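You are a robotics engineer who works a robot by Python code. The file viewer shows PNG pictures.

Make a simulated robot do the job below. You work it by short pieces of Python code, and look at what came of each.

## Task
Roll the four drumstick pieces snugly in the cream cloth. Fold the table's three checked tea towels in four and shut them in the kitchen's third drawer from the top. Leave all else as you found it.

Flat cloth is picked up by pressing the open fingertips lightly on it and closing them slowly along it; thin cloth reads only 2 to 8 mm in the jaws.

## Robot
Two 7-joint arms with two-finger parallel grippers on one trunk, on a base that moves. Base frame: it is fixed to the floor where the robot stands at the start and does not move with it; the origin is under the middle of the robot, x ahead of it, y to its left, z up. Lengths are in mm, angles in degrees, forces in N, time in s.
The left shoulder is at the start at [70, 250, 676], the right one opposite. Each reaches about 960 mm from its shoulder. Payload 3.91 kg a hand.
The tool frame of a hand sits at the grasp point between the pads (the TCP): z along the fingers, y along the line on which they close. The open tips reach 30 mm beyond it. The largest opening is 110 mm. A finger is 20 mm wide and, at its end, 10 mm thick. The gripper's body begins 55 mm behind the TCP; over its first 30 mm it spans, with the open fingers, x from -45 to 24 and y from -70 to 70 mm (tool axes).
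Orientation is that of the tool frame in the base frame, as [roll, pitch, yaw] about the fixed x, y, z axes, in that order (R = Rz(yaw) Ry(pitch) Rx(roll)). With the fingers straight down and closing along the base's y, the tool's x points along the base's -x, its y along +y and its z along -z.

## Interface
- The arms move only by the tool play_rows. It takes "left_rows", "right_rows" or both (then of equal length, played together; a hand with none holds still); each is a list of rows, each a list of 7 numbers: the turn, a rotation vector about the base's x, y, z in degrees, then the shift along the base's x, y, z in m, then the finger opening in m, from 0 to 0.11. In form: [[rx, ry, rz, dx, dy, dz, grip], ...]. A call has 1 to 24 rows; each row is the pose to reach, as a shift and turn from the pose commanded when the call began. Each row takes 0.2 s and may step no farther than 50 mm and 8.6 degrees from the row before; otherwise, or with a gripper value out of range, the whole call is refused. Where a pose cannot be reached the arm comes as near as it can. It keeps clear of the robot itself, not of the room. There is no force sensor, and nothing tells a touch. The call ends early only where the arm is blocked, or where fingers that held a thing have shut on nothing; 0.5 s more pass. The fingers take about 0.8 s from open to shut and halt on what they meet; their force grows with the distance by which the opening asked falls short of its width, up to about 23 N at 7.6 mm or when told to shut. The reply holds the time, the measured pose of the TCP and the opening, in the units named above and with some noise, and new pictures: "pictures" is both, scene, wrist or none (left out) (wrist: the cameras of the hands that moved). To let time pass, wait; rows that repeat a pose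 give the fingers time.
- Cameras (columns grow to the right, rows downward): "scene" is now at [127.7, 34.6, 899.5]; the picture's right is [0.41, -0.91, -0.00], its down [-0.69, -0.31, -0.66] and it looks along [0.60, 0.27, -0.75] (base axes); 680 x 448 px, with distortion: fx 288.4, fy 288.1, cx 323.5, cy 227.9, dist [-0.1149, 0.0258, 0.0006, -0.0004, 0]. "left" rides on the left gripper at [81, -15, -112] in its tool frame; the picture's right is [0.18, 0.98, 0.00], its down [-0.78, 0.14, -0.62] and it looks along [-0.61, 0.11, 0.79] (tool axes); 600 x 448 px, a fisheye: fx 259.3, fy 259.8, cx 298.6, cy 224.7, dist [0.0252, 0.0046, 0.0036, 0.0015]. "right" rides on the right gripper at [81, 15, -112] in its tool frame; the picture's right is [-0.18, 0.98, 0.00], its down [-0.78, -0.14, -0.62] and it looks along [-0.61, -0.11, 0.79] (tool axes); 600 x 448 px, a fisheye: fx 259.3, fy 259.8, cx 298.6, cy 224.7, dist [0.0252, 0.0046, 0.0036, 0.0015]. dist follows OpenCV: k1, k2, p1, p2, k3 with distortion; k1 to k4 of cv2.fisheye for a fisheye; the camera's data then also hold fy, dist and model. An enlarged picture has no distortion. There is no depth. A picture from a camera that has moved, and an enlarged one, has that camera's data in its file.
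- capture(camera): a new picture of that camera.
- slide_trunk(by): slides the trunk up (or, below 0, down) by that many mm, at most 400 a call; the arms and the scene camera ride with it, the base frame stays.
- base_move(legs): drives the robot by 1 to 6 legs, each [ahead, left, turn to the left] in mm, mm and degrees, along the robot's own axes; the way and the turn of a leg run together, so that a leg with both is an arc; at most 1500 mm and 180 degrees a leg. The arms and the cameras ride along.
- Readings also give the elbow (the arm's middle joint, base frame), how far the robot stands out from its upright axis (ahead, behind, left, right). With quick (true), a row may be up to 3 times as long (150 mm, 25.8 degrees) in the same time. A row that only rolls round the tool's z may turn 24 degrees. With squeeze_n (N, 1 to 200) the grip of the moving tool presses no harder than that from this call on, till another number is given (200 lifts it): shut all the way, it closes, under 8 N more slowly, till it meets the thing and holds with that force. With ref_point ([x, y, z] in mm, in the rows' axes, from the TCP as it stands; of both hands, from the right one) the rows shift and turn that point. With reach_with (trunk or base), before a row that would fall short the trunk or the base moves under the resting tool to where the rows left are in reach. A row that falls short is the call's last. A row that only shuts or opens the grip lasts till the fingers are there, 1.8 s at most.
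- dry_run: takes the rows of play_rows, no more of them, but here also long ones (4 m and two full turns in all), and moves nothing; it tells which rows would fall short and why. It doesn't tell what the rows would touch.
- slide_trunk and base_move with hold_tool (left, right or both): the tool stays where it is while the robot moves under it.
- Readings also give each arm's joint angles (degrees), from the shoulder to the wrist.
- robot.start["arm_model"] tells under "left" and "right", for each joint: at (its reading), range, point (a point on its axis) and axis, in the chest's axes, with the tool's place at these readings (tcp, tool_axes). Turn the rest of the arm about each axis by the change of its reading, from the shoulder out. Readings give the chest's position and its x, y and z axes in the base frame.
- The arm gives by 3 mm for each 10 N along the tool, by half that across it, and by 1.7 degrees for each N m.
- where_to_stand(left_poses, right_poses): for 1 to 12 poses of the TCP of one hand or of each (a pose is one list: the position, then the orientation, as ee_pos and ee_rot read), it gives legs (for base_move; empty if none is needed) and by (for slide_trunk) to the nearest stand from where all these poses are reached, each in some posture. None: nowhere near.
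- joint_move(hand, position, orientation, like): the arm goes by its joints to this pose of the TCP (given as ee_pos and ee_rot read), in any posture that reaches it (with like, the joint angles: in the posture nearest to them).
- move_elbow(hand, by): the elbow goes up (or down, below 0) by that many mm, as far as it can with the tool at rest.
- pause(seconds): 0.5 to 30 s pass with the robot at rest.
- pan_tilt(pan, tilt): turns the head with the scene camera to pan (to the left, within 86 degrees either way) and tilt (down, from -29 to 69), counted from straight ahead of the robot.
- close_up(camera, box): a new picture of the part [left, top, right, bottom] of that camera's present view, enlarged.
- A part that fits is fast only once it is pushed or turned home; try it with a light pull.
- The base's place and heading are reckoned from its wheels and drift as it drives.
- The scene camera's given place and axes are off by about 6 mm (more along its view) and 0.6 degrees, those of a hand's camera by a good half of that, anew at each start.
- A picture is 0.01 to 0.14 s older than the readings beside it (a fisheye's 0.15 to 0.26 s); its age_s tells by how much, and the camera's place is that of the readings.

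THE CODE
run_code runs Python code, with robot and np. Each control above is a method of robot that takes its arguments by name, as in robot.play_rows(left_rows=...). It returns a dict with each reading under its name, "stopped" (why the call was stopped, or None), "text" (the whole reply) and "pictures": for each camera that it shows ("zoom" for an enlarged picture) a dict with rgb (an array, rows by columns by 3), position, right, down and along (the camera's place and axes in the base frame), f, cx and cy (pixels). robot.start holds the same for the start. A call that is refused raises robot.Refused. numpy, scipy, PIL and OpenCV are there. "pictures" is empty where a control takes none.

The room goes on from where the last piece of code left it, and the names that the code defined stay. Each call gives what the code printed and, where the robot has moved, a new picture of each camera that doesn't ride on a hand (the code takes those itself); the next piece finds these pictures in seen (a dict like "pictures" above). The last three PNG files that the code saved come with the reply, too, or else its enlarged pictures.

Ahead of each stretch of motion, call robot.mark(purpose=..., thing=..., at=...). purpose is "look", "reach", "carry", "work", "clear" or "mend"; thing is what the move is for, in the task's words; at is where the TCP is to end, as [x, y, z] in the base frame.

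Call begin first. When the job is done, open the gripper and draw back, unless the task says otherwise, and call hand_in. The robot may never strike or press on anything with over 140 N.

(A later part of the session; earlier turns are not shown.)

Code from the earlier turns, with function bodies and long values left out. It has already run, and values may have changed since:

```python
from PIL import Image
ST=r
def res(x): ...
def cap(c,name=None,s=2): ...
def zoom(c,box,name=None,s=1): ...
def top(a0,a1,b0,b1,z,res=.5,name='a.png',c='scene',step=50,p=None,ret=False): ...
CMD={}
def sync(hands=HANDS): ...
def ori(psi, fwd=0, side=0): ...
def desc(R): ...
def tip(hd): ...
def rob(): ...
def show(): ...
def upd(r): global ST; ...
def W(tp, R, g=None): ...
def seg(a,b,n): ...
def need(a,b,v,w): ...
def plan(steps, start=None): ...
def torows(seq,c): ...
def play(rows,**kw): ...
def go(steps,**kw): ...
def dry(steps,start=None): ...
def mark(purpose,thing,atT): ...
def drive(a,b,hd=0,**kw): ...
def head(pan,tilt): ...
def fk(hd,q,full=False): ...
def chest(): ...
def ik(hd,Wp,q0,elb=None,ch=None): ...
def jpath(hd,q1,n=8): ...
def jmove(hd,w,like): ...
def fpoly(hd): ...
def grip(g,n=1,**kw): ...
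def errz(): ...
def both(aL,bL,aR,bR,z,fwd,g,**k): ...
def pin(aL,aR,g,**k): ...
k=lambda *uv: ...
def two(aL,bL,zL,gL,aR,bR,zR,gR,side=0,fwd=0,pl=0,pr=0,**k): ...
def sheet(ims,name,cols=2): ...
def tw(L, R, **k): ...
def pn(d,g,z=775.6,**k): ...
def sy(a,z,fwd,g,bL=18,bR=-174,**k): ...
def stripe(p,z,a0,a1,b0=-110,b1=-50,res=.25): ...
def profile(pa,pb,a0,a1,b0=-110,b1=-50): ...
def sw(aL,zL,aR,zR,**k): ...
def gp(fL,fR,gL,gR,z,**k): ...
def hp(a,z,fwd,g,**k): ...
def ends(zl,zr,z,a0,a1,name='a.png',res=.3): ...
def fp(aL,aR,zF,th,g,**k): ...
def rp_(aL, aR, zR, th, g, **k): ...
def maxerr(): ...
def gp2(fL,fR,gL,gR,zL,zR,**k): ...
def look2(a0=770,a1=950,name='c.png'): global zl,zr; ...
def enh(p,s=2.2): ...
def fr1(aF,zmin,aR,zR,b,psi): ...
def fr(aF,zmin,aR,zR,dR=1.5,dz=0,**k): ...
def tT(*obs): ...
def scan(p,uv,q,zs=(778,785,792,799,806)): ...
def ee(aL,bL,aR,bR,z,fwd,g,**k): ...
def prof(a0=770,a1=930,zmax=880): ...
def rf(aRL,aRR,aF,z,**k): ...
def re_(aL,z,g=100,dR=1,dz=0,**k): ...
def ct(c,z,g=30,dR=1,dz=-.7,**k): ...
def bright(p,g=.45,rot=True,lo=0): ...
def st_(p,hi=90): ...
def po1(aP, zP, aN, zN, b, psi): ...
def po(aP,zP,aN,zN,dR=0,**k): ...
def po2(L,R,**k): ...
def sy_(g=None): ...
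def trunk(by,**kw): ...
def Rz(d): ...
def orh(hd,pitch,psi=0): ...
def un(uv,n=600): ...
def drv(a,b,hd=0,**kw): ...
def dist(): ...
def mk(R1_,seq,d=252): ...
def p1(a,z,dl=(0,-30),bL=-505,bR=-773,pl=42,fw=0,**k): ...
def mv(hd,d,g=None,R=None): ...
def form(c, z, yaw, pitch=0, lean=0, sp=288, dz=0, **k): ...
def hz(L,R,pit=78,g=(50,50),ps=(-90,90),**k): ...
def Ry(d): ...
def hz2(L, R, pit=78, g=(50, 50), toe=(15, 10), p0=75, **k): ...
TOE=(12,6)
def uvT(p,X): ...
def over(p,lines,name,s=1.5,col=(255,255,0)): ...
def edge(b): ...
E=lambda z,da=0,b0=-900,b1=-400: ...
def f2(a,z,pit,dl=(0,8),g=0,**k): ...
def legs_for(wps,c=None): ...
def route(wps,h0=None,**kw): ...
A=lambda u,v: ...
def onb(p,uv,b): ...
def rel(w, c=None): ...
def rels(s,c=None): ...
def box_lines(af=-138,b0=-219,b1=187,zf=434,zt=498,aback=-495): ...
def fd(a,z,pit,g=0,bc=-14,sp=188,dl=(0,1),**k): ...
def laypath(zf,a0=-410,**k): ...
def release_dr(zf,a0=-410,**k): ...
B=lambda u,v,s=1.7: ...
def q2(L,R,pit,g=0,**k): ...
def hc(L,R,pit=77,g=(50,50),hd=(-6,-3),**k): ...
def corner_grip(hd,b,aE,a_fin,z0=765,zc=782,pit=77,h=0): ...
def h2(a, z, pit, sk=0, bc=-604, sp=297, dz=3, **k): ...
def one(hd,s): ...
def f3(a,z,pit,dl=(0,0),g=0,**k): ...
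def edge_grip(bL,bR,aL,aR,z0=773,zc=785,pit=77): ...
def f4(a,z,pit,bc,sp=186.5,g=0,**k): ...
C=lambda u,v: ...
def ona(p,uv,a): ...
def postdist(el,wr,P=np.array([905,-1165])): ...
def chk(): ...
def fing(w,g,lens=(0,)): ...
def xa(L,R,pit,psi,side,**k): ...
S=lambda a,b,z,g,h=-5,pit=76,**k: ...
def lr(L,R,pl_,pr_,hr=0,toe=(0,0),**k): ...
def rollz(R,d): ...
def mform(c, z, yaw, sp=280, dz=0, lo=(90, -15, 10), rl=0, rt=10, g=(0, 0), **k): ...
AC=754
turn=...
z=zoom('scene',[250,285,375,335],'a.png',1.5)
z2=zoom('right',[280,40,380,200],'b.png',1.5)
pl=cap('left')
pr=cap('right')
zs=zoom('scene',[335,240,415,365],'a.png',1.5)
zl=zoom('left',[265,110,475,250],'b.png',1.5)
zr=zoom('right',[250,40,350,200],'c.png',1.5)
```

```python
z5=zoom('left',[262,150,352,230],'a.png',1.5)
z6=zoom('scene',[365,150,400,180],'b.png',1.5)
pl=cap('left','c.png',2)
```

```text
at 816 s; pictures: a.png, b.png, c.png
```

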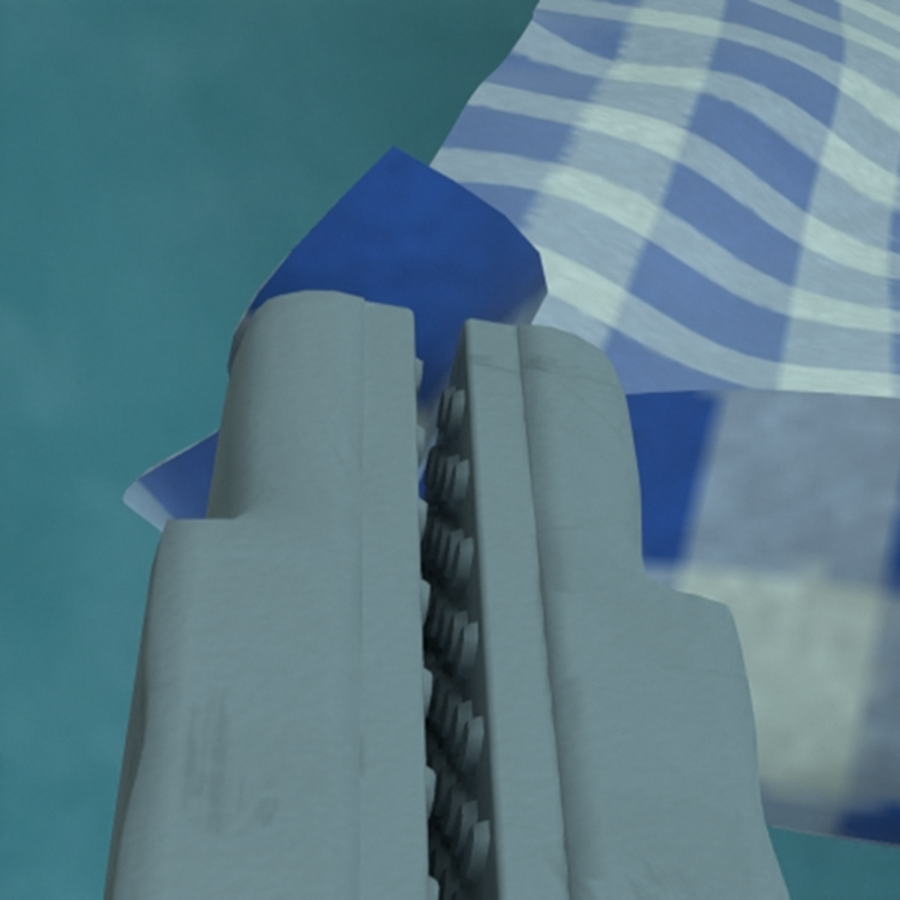

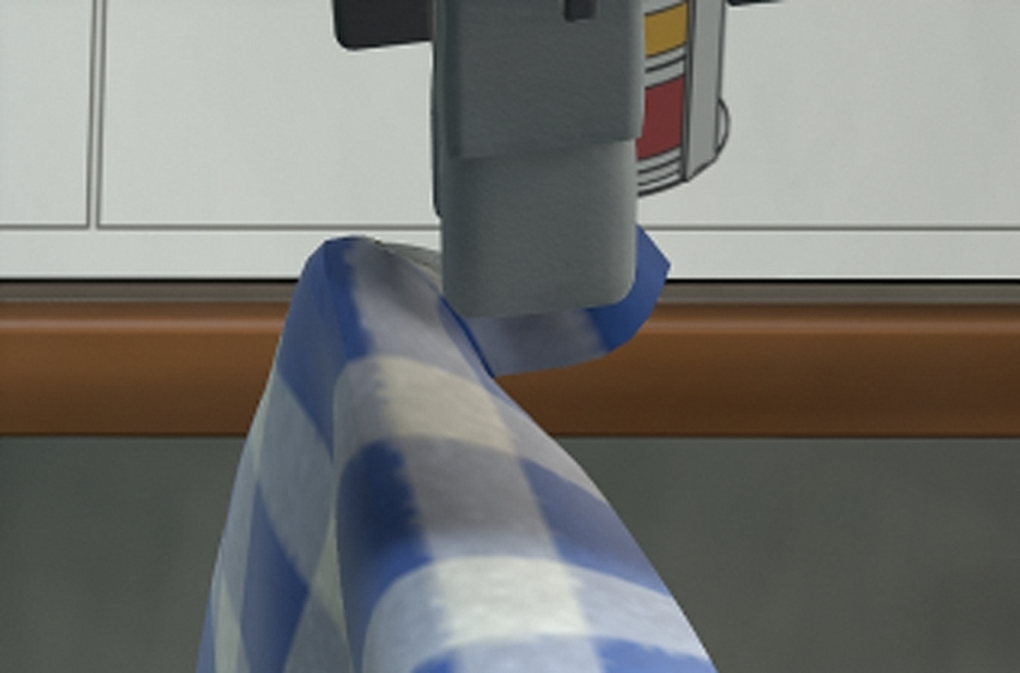

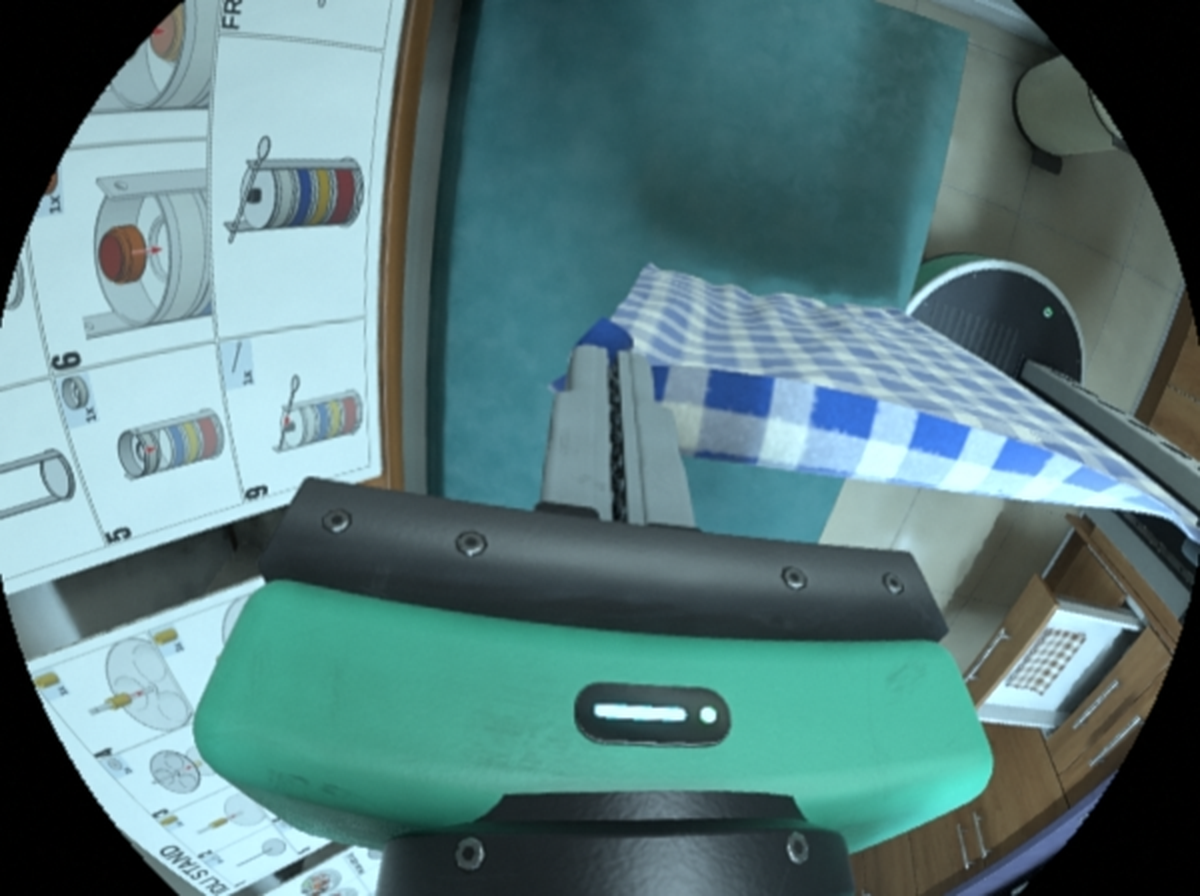

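```python
AC=755
lay=[mform((AC,-772),1236,-90,sp=281,dz=-9,lo=(88,-15,10),rl=0,v=16),mform((AC,-738),1206,-90,sp=283,dz=-9,lo=(88,-15,10),rl=0,v=22),mform((AC,-650),1165,-90,sp=283,dz=-9,lo=(92,-15,8),rl=4,v=32),mform((AC,-545),1108,-90,sp=283,dz=-8,lo=(96,-15,5),rl=12,v=32),mform((AC,-455),1060,-90,sp=283,dz=-6,lo=(100,-15,2),rl=20,v=28)]
r=dry(lay)
if 'every row' in r['text']:
    mark('work','blue tea towel (first fold)',(AC-141,-455,1090))
    go(lay); show()
    p=cap('scene','s.png',1.5)
    pl=cap('left'); pr=cap('right')
    Image.fromarray(np.hstack([pl['rgb'],pr['rgb']])).resize((1800,672),Image.BICUBIC).save('c.png')
    top(560,960,-800,-400,778,.5,'a.png')
```

```text
17 rows; every row is in reach
left tip [ 895.2 -452.8 1057.3] ori [ 99.9 -15.    2. ] open 1.6 err [-1.3  2.2  0.3] q [ 83  35 -93  84  75 -72 151] elb [ 576. -185. 1322.]
right tip [ 613.2 -453.3 1063.1] ori [356.3 -10.7 -19. ] open 2.0 err [-0.3  2.   0.2] q [ 73   2 -89 104  60 -78 105] elb [ 625. -893. 1248.]
t 819.9 rob [ 166.6 -646.7    0.1] chest z 1361.5 stopped None
at 821 s; pictures: scene, s.png, c.png, a.png
```

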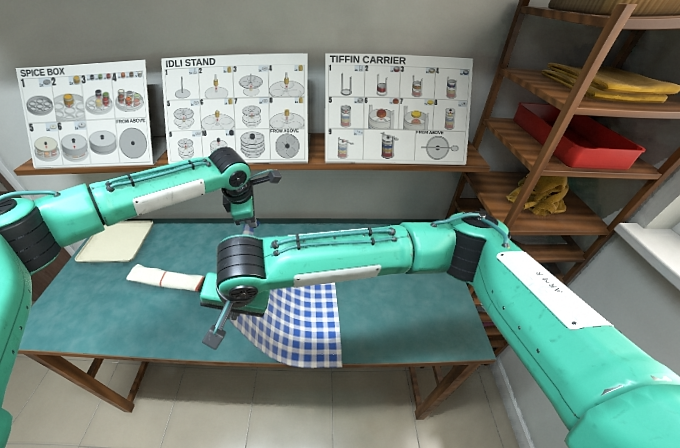

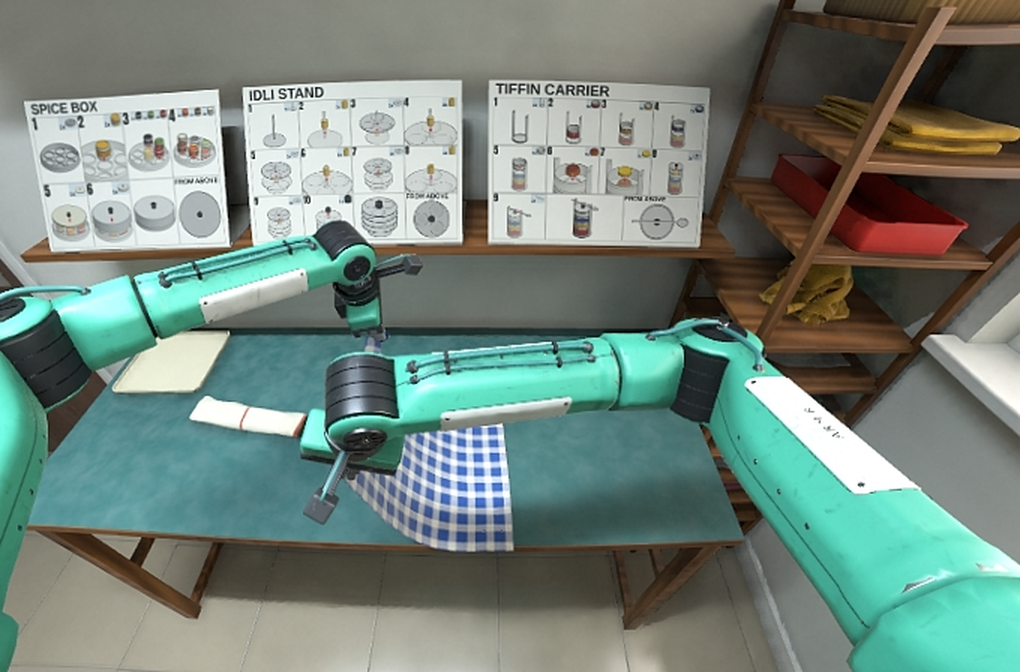

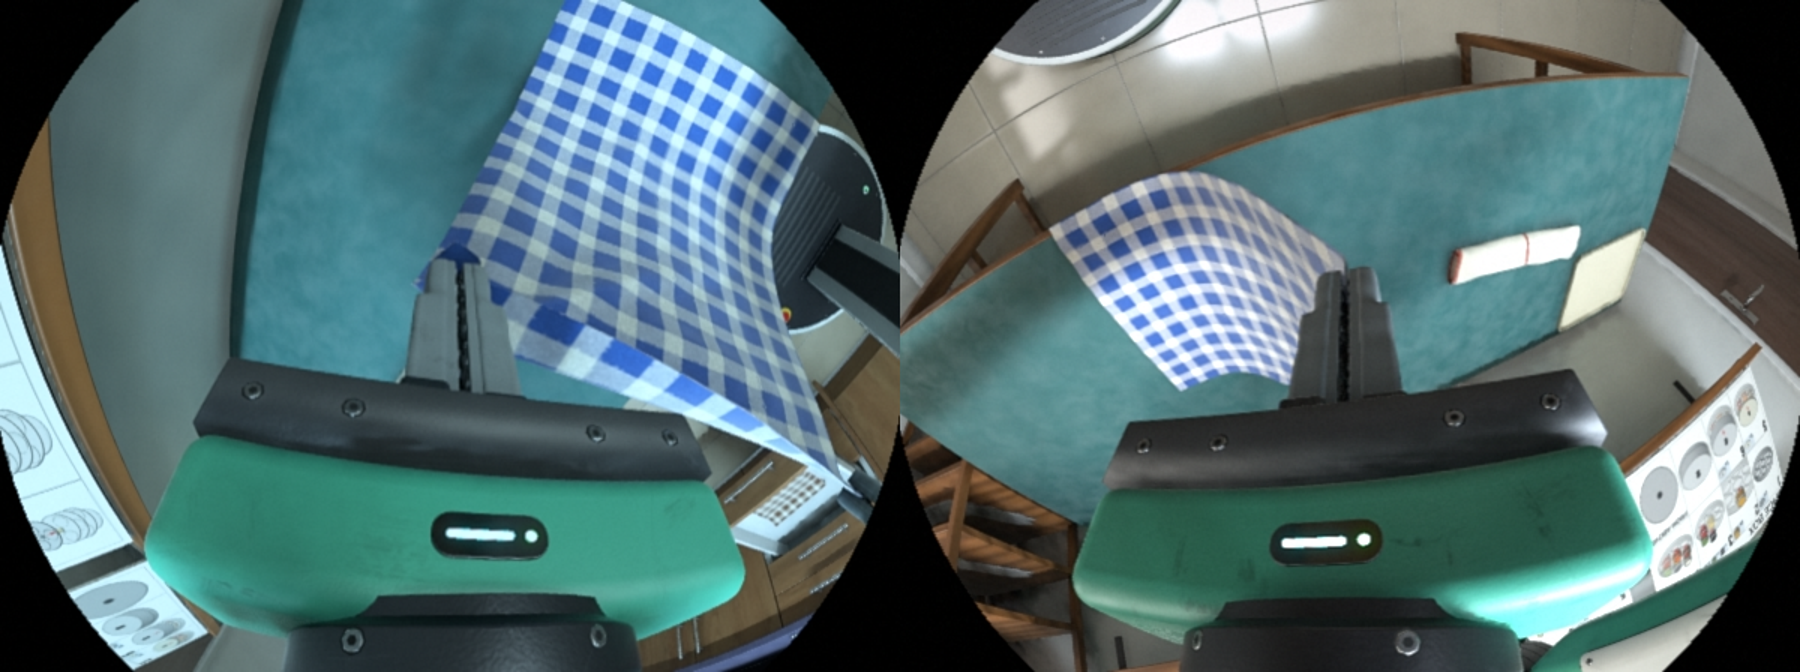

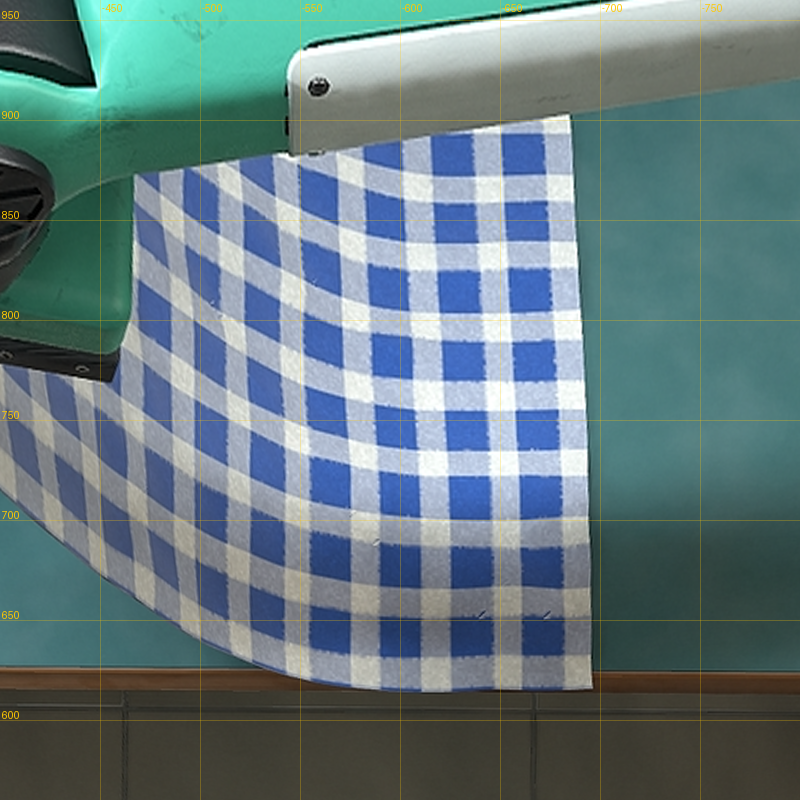

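```python
mark('work','blue tea towel (first fold)',(613,-453,963))
trunk(-130); show()
p=cap('scene','s.png',1.5)
pl=cap('left'); pr=cap('right')
Image.fromarray(np.hstack([pl['rgb'],pr['rgb']])).resize((1800,672),Image.BICUBIC).save('c.png')
top(560,960,-800,-400,778,.5,'a.png')
```

```text
left tip [ 894.2 -454.1  928.1] ori [ 99.9 -14.8   2.1] open 1.6 err [0. 0. 0.] q [ 84  35 -94  84  75 -71 151] elb [ 577. -185. 1195.]
right tip [ 612.5 -454.3  934.3] ori [356.4 -10.6 -19.1] open 2.0 err [0. 0. 0.] q [ 74   2 -90 104  60 -77 105] elb [ 626. -893. 1121.]
t 823.0 rob [ 166.6 -646.7    0.2] chest z 1231.9 stopped None
at 824 s; pictures: scene, s.png, c.png, a.png
```

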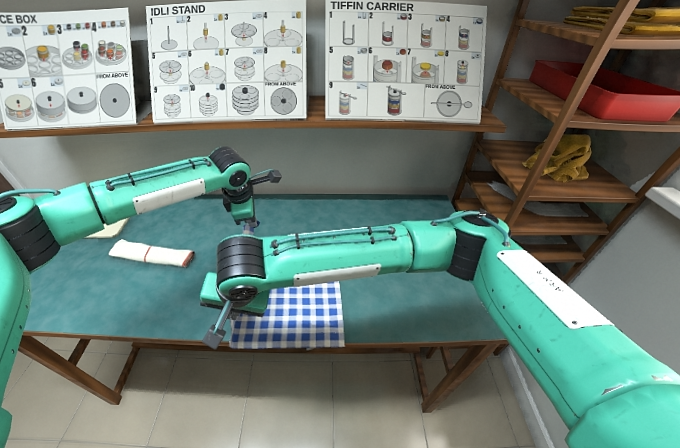

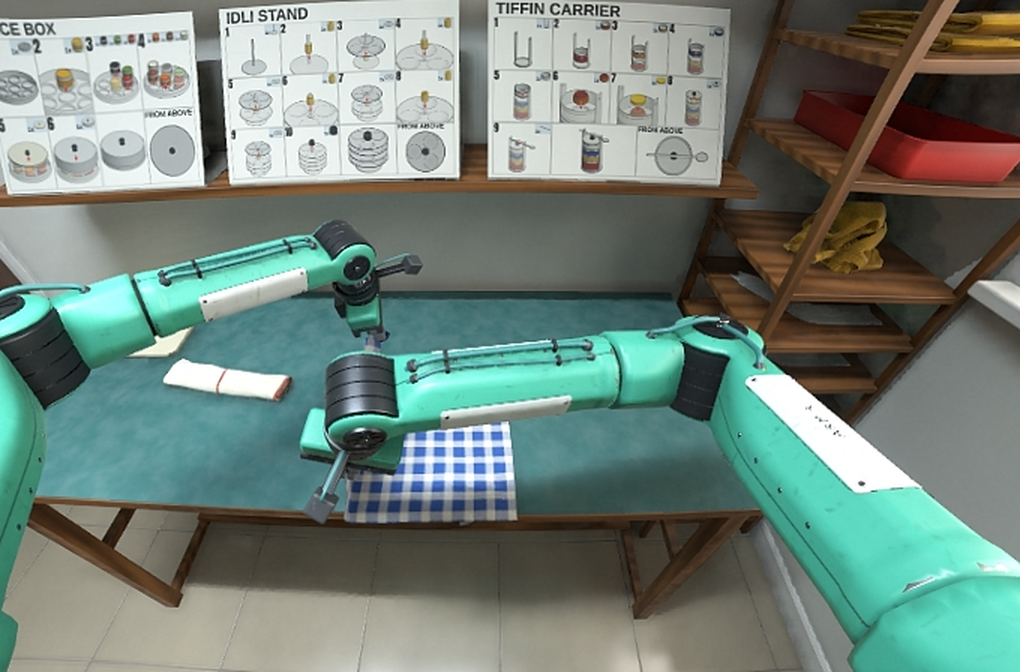

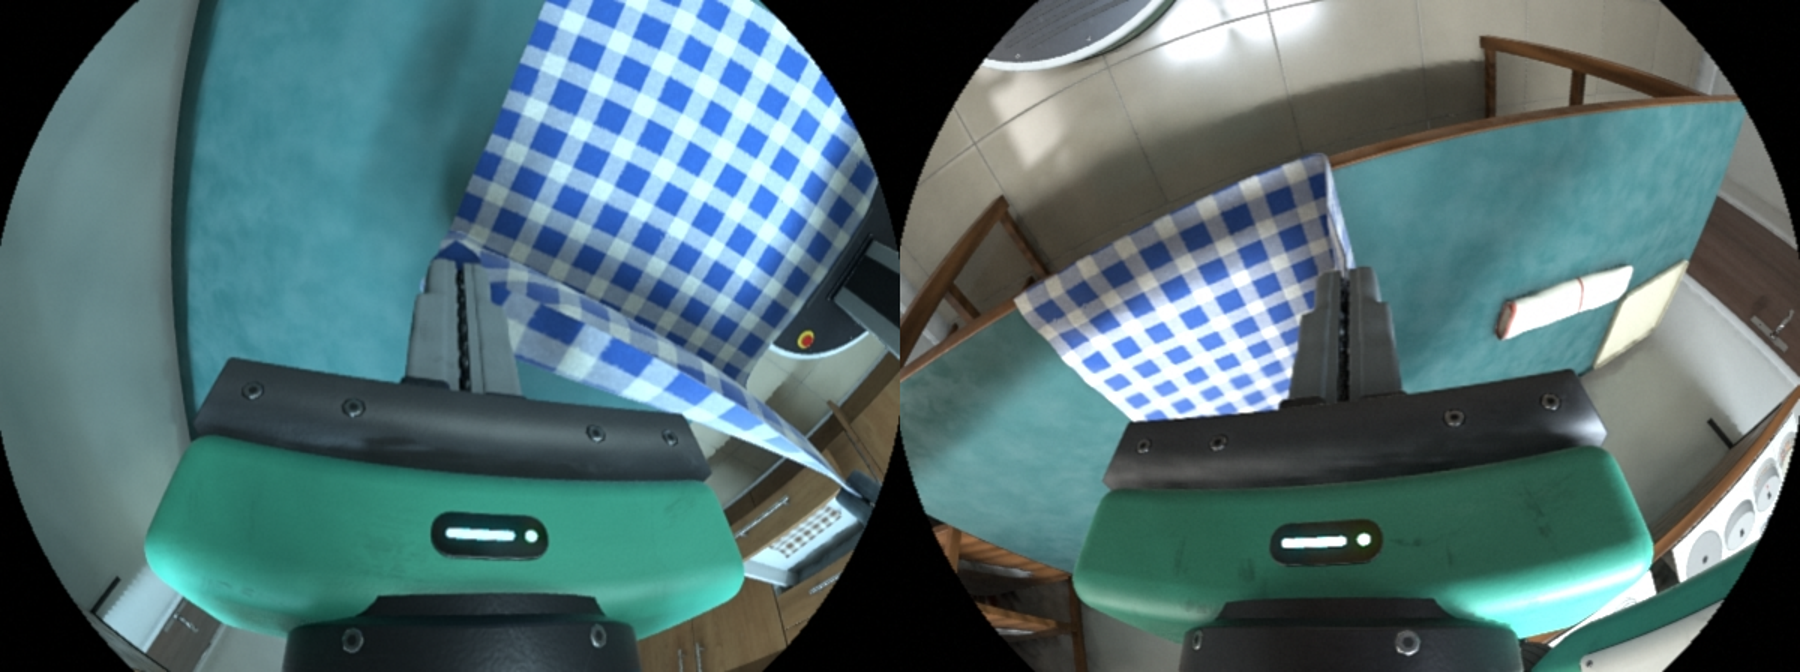

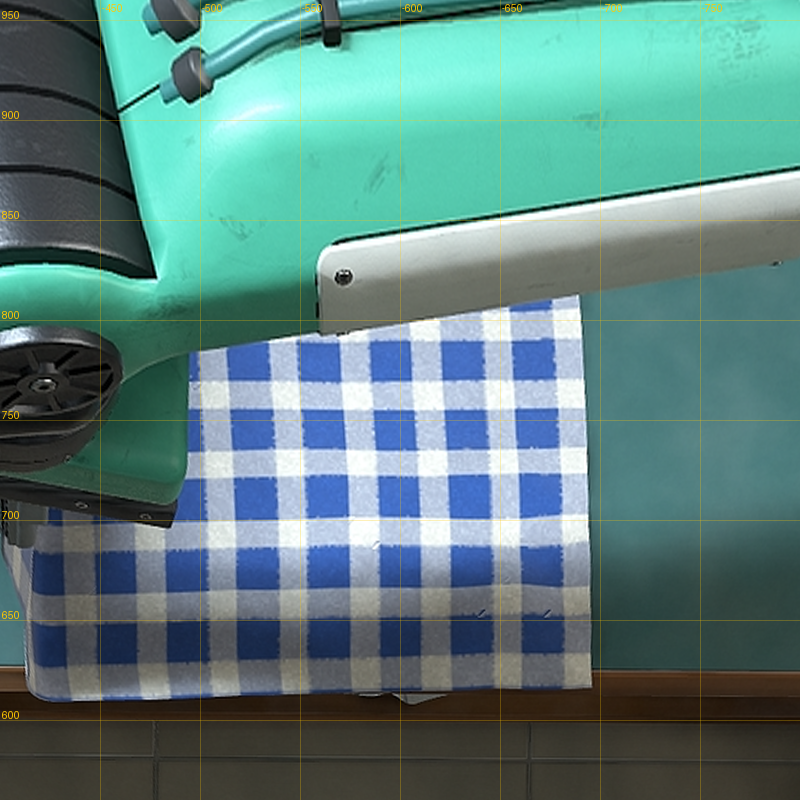

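```python
def mb(nr,fr,rl,lo,g=(0,0),rt=10,yaw=-92,**k):
    return dict(left=W(fr,ori(*lo),g[0]),right=W(nr,Rz(yaw)@ori(90,rl,-rt),g[1]),**k)
back=[mb((616,-492,934),(900,-486,926),24,(102,-15,0),v=26),mb((619,-551,915),(904,-545,906),28,(102,-15,0),v=30),mb((622,-622,864),(908,-616,855),30,(102,-14,0),v=28),mb((623,-652,826),(909,-646,819),30,(102,-13,0),v=18)]
fin=[mb((624,-674,794),(910,-667,790),28,(102,-12,0),v=14)]
r=dry(back+fin)
ql=ST['left_joint angles']; qr=ST['right_joint angles']
for s in back+fin:
    ql,e1,el=ik('left',s['left'],ql); qr,e2,er=ik('right',s['right'],qr)
    print(ql.round(),round(e1,1),el.round(),'|',qr.round(),round(e2,1),er.round())
if 'every row' in r['text']:
    mark('work','blue tea towel (first fold)',(624,-674,820))
    go(back); show()
    p=cap('scene','s.png',1.5)
    pl=cap('left'); pr=cap('right')
    Image.fromarray(np.hstack([pl['rgb'],pr['rgb']])).resize((1800,672),Image.BICUBIC).save('c.png')
    top(560,960,-800,-400,778,.5,'a.png')
```

```text
15 rows; every row is in reach
[ 84.  30. -94.  81.  74. -73. 156.] 0.0 [ 597. -214. 1192.] | [ 72.  10. -89. 111.  57. -74. 106.] 0.0 [ 622. -945. 1109.]
[ 82.  23. -95.  76.  72. -72. 159.] 0.0 [ 616. -262. 1180.] | [ 69.  21. -89. 118.  54. -67. 103.] 0.0 [  599. -1021.  1094.]
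[ 78.  12. -96.  65.  71. -70. 160.] 0.0 [ 630. -333. 1150.] | [ 64.  33. -92. 121.  50. -58.  97.] 0.0 [  555. -1098.  1078.]
[ 76.   6. -97.  58.  71. -68. 159.] 0.0 [ 629. -372. 1129.] | [ 61.  37. -94. 119.  48. -53.  94.] 0.0 [  533. -1122.  1069.]
[ 73.   2. -97.  50.  71. -66. 156.] 0.0 [ 625. -405. 1112.] | [ 59.  39. -96. 117.  47. -51.  92.] 0.0 [  523. -1131.  1064.]
left tip [ 908.6 -649.   819.1] ori [101.8 -13.   -0.3] open 1.8 err [-0.4 -3.2  0.1] q [ 76   6 -97  58  70 -68 159] elb [ 627. -373. 1131.]
right tip [ 623.5 -653.6  825.7] ori [352.1 -12.9 -29.3] open 2.0 err [ 0.3 -1.6 -0.4] q [ 61  37 -94 120  47 -53  94] elb [  530. -1124.  1068.]
t 826.5 rob [ 166.6 -646.7    0.2] chest z 1231.3 stopped None
at 826 s; pictures: scene, s.png, c.png, a.png
```

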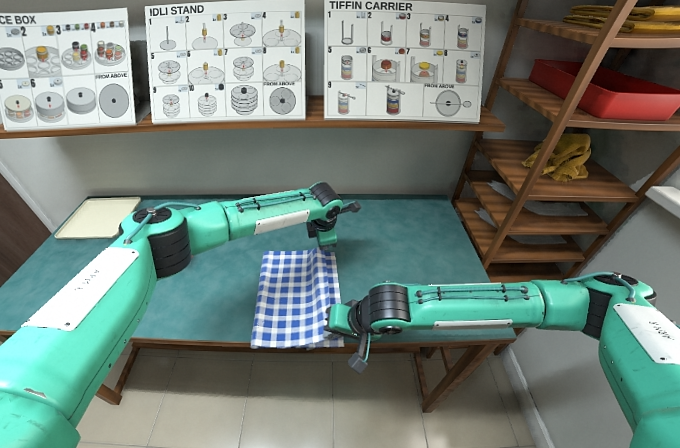

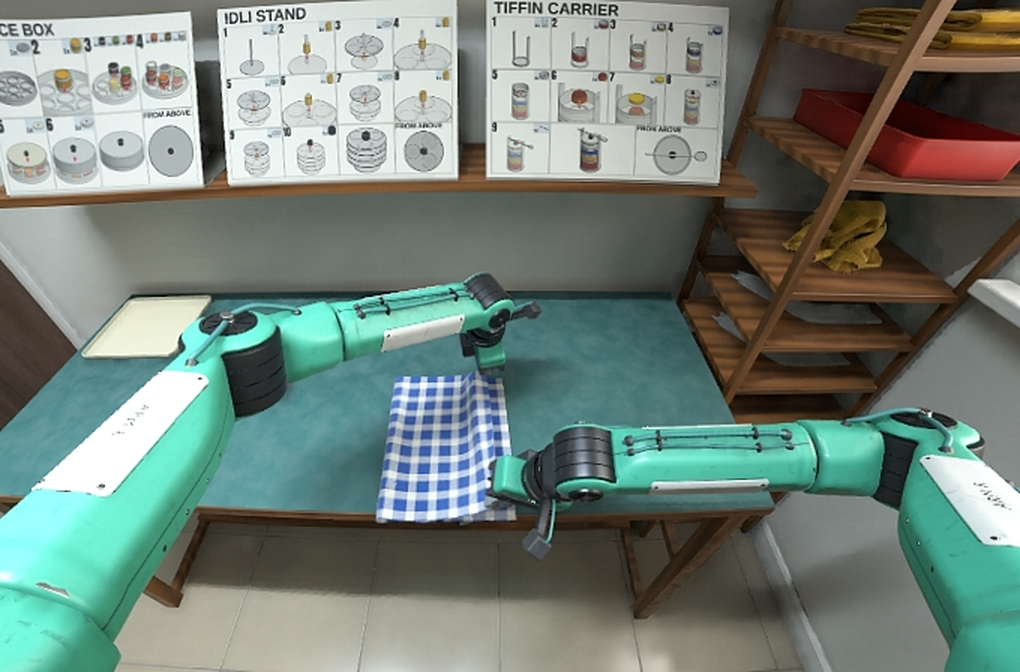

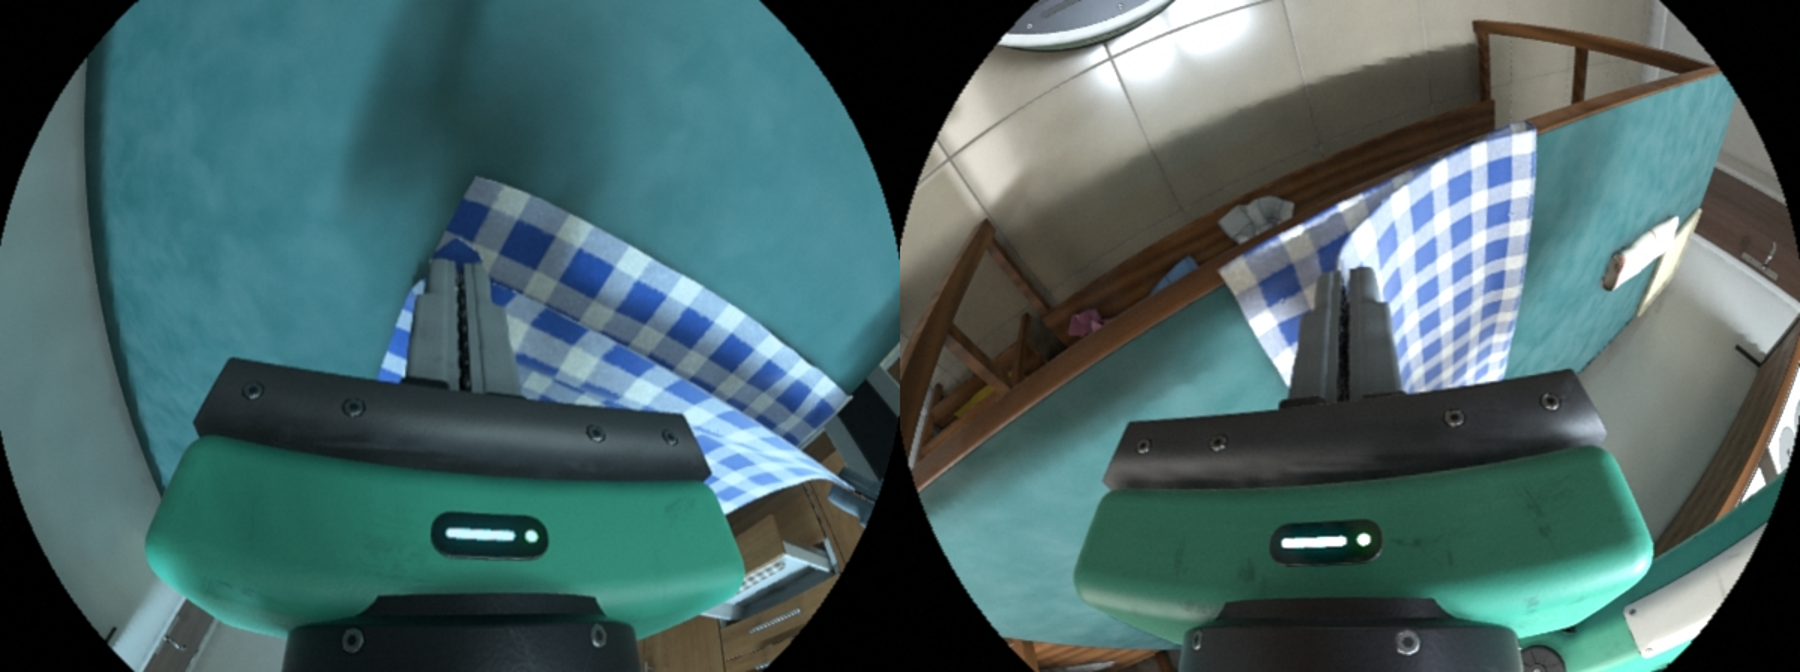

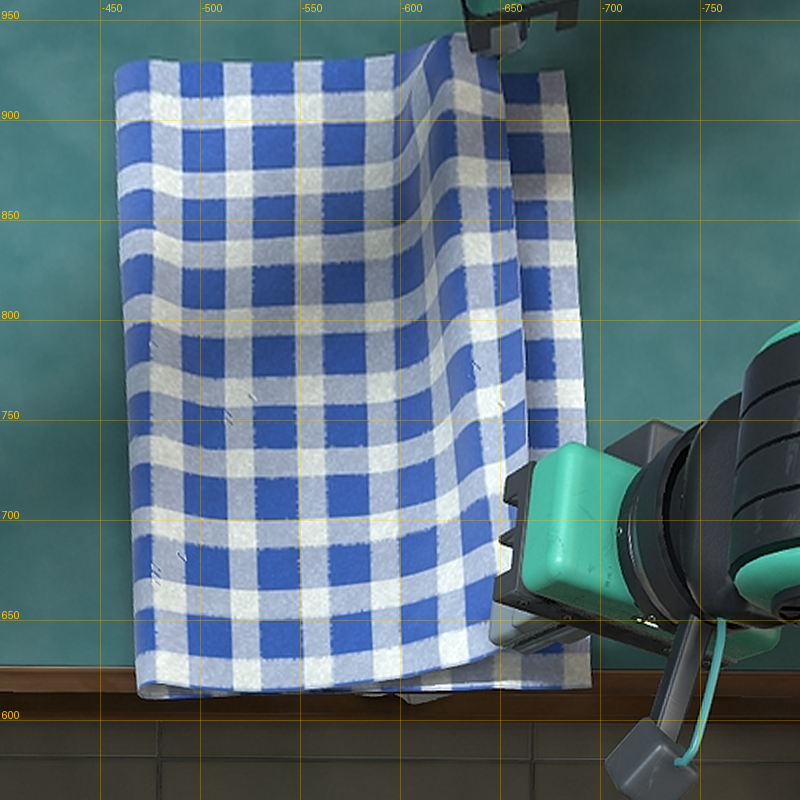

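```python
fin=[mb((623,-674,794),(909,-671,790),29,(102,-12,0),v=14)]
go(fin); show()
top(560,960,-800,-400,780,.5,'a.png')
zl=zoom('left',[230,90,400,260],'b.png',1.2); zr=zoom('right',[210,110,380,280],'c.png',1.2)
```

```text
left tip [ 908.5 -674.1  789.2] ori [102.  -12.   -0.4] open 1.8 err [-0.4 -3.3 -0.8] q [ 73   1 -96  51  70 -67 157] elb [ 622. -408. 1112.]
right tip [ 623.4 -675.7  793.2] ori [352.2 -12.6 -28.8] open 2.0 err [ 0.3 -2.  -0.9] q [ 58  40 -95 118  46 -50  91] elb [  512. -1137.  1060.]
t 827.5 rob [ 166.6 -646.7    0.2] chest z 1231.4 stopped None
at 828 s; pictures: scene, a.png, b.png, c.png
```

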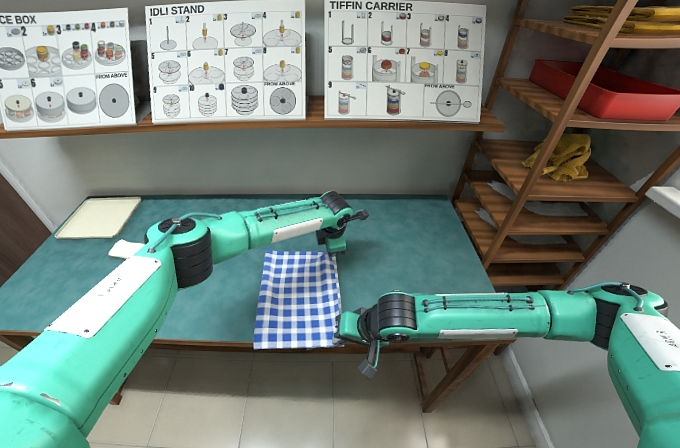

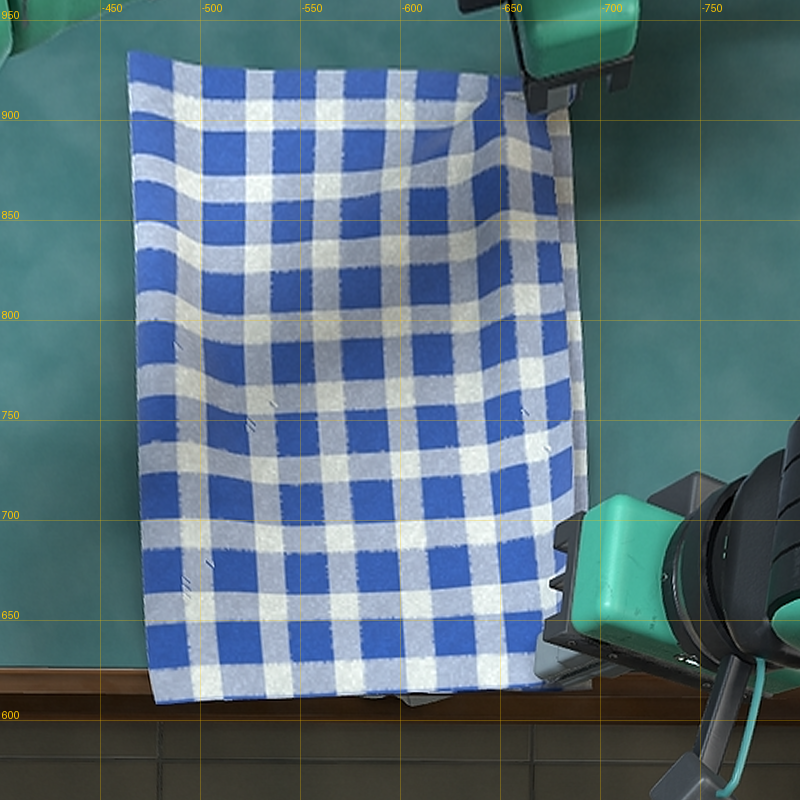

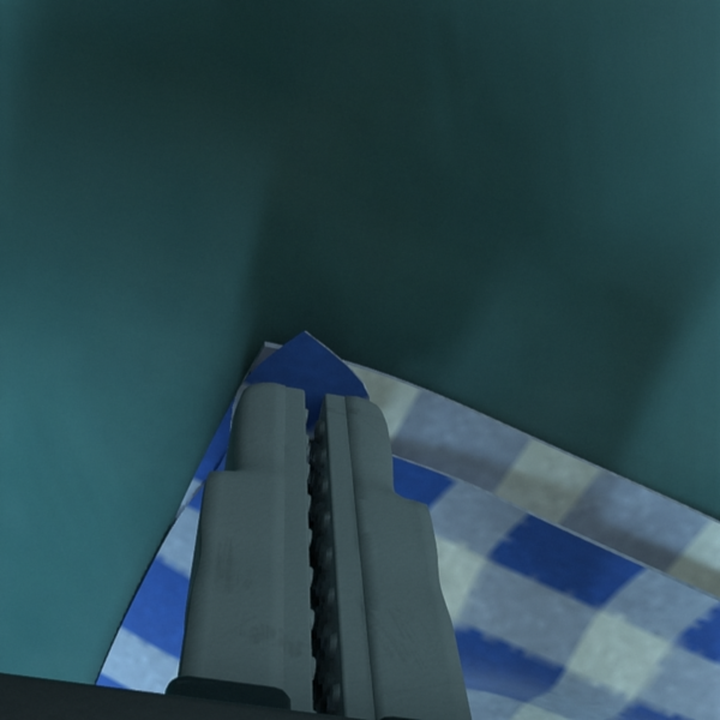

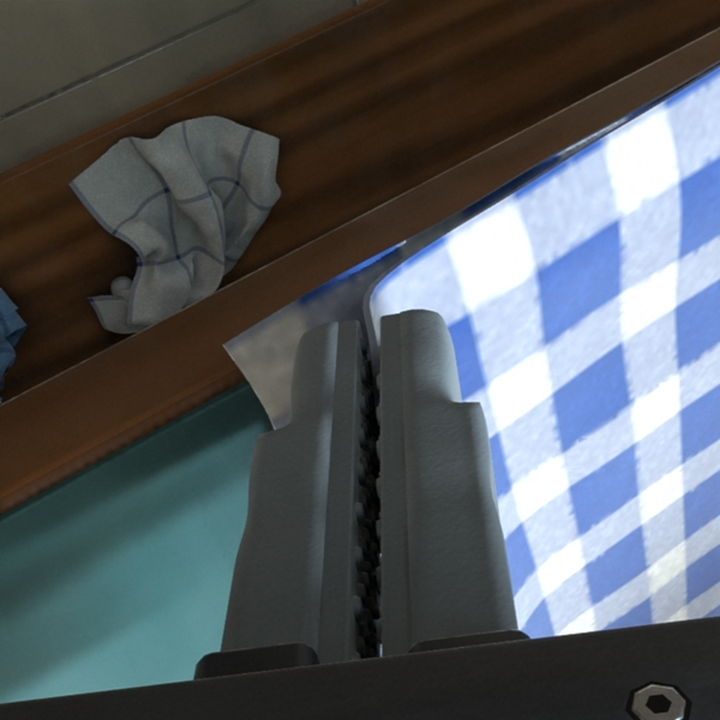

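```python
mark('clear','blue tea towel (first fold)',(615,-692,850))
grip(dict(left=16,right=16)); print(ST['left_opening'],ST['right_opening'])
if min(ST['left_opening'],ST['right_opening'])>10:
    Rr=CMD['right'][1]
    s1=[dict(left=W((903,-672,815),ori(100,-12,0),20),right=W(tip('right')-30*Rr[:,2]+[0,-2,0],Rr,20),v=14)]
    go(s1); show()
    top(560,960,-800,-400,780,.5,'a.png')
    zl=zoom('left',[230,90,400,260],'b.png',1.2); zr=zoom('right',[210,110,380,280],'c.png',1.2)
```

```text
15.8 15.9
left tip [ 903.7 -672.9  814.5] ori [100.  -11.9  -0. ] open 19.7 err [ 0.7 -0.9 -0.4] q [ 75   3 -97  55  72 -69 157] elb [ 627. -395. 1128.]
right tip [ 618.4 -689.9  819.5] ori [352.3 -12.4 -28.3] open 19.0 err [ 0.7  0.  -0.1] q [ 60  42 -94 122  48 -52  91] elb [  509. -1152.  1076.]
t 830.1 rob [ 166.6 -646.7    0.2] chest z 1231.9 stopped None
at 830 s; pictures: scene, a.png, b.png, c.png
```

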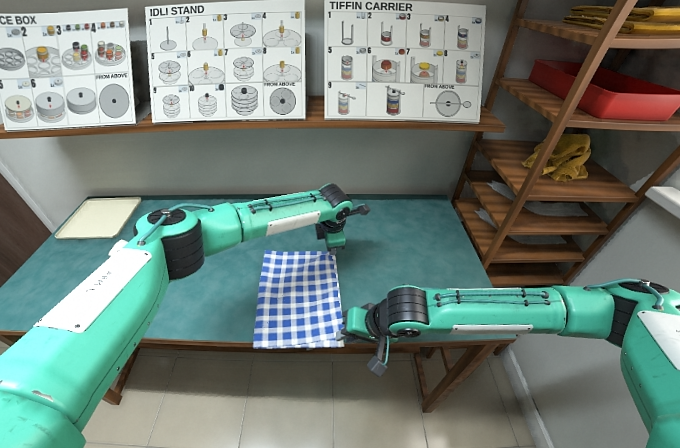

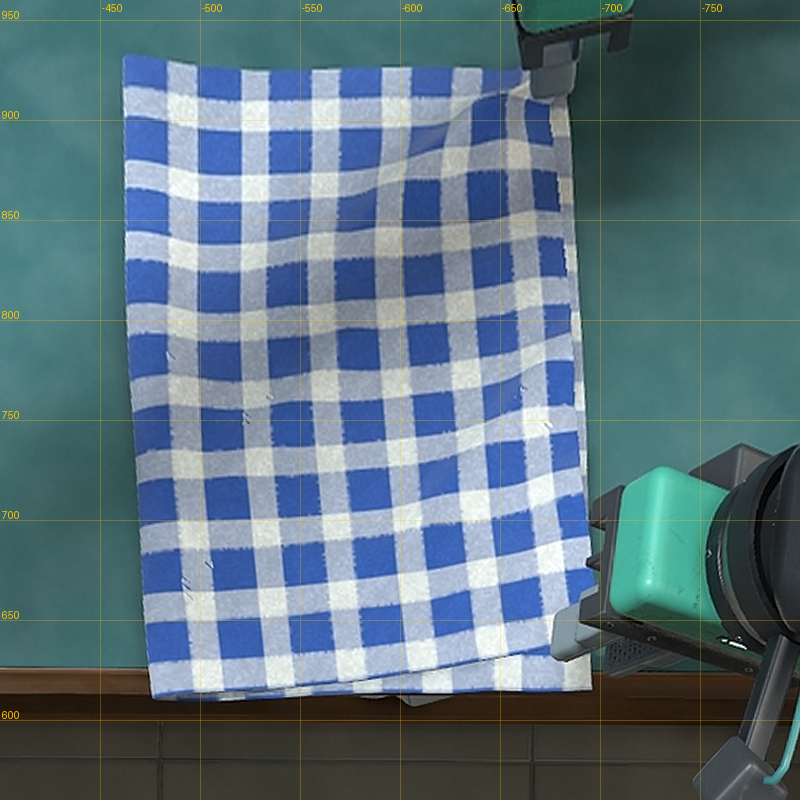

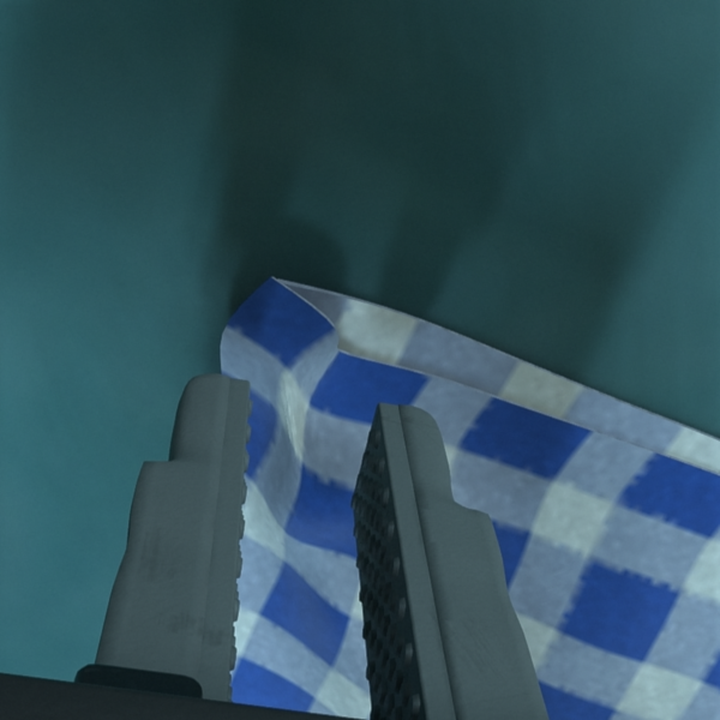

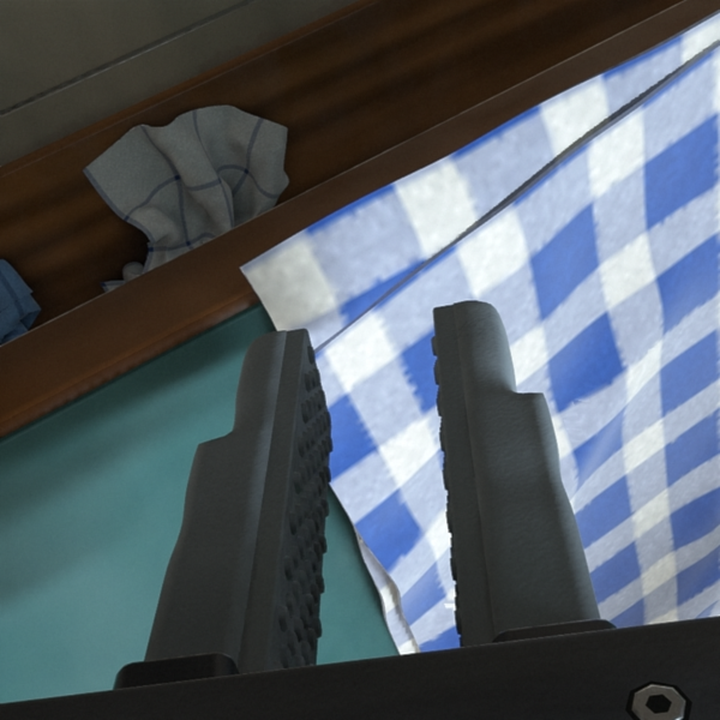

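```python
zs=zoom('scene',[315,320,365,355],'a.png',1.5)
zr=zoom('right',[255,160,325,260],'b.png',1.5)
```

```text
at 830 s; pictures: a.png, b.png
```

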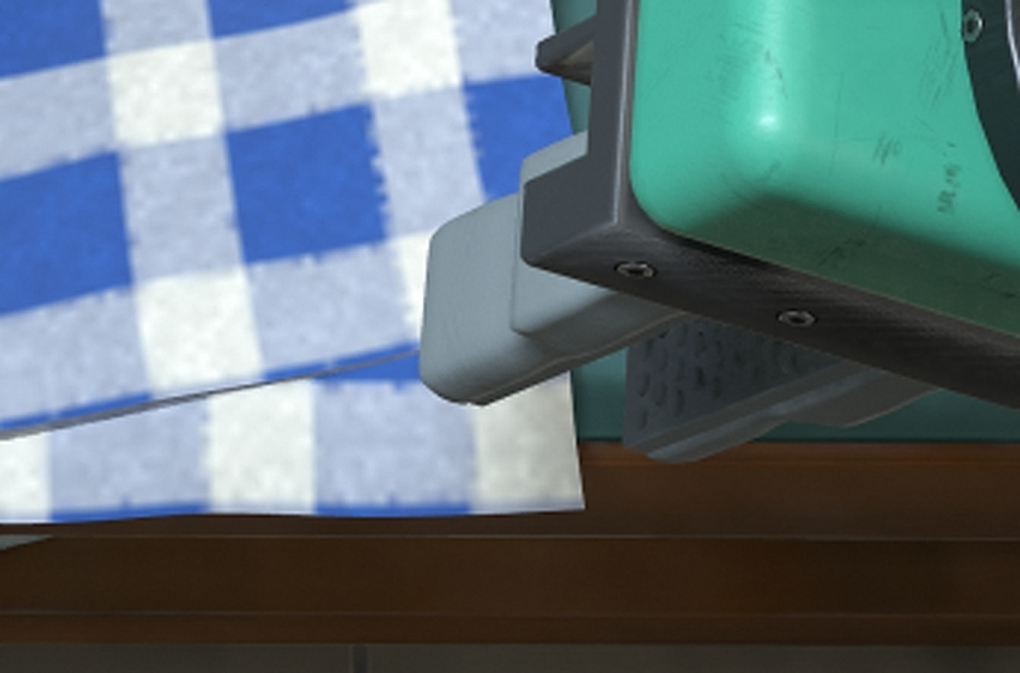

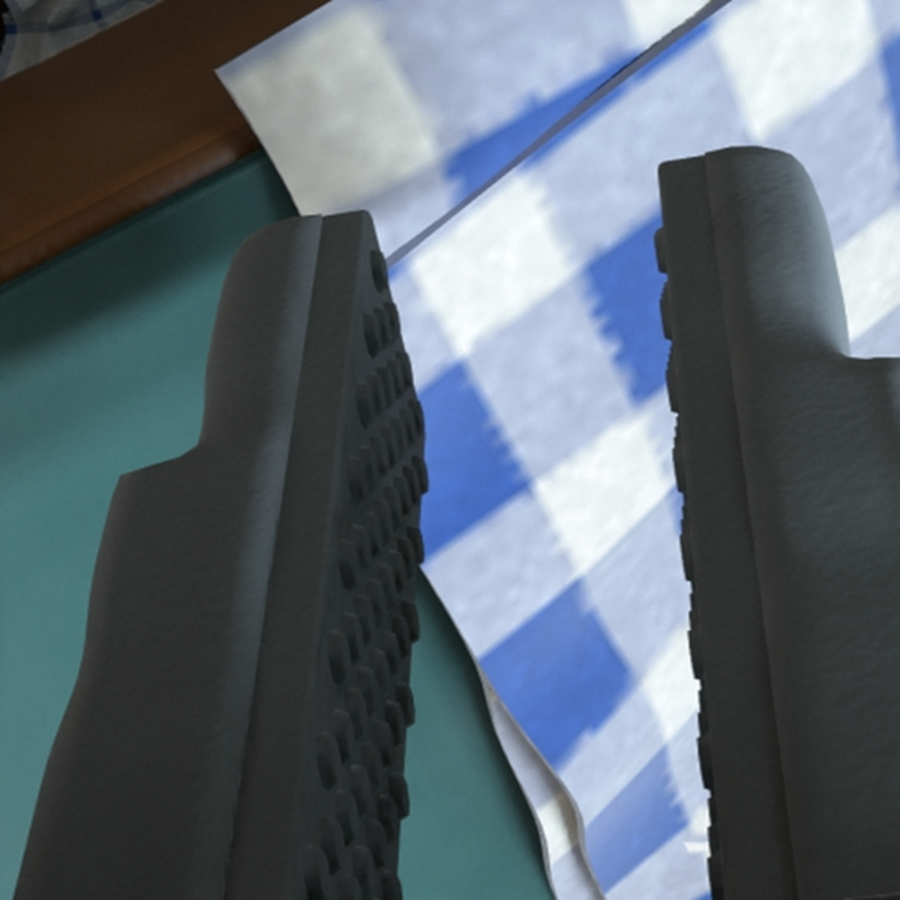

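```python
PL=hz2((572,-494,778),(572,-680,778),77,(50,50),TOE)
Rd=orh(0,15,90)
s=[dict(left=W((885,-655,860),ori(80,-15,0),30),right=W((628,-686,832),ori(20,-13,-22),10)),
   dict(left=W((790,-580,900),ori(25,-28,0),40),right=W((645,-682,825),ori(65,-15,-8),0)),
   dict(left=W((700,-525,890),ori(-25,-42,2),50),right=W((657,-680,800),Rd,0)),
   dict(left=W((620,-500,850),ori(-65,-58,3),50),right=W((657,-680,786),Rd,0))]
s2=[dict(left=W((580,-494,805),ori(-90,-70,8),50),right=W((657,-680,779.5),Rd,0))]
r=dry(s+s2)
if 'every row' in r['text']:
    mark('mend','blue tea towel (top corner)',(657,-680,808))
    go(s+s2); show()
    zr=zoom('right',[230,110,380,260],'b.png',1.5)
    top(560,960,-800,-400,780,.5,'a.png')
```

```text
29 rows; left hand would fall short: row 23, 24 (row 23: the arm would meet the robot's body; short by 4.0 mm and 81.0 degrees; another posture of the arm reaches the last pose; with reach_with the robot looks for a place from which the rows are in reach)
at 830 s; pictures: scene
```

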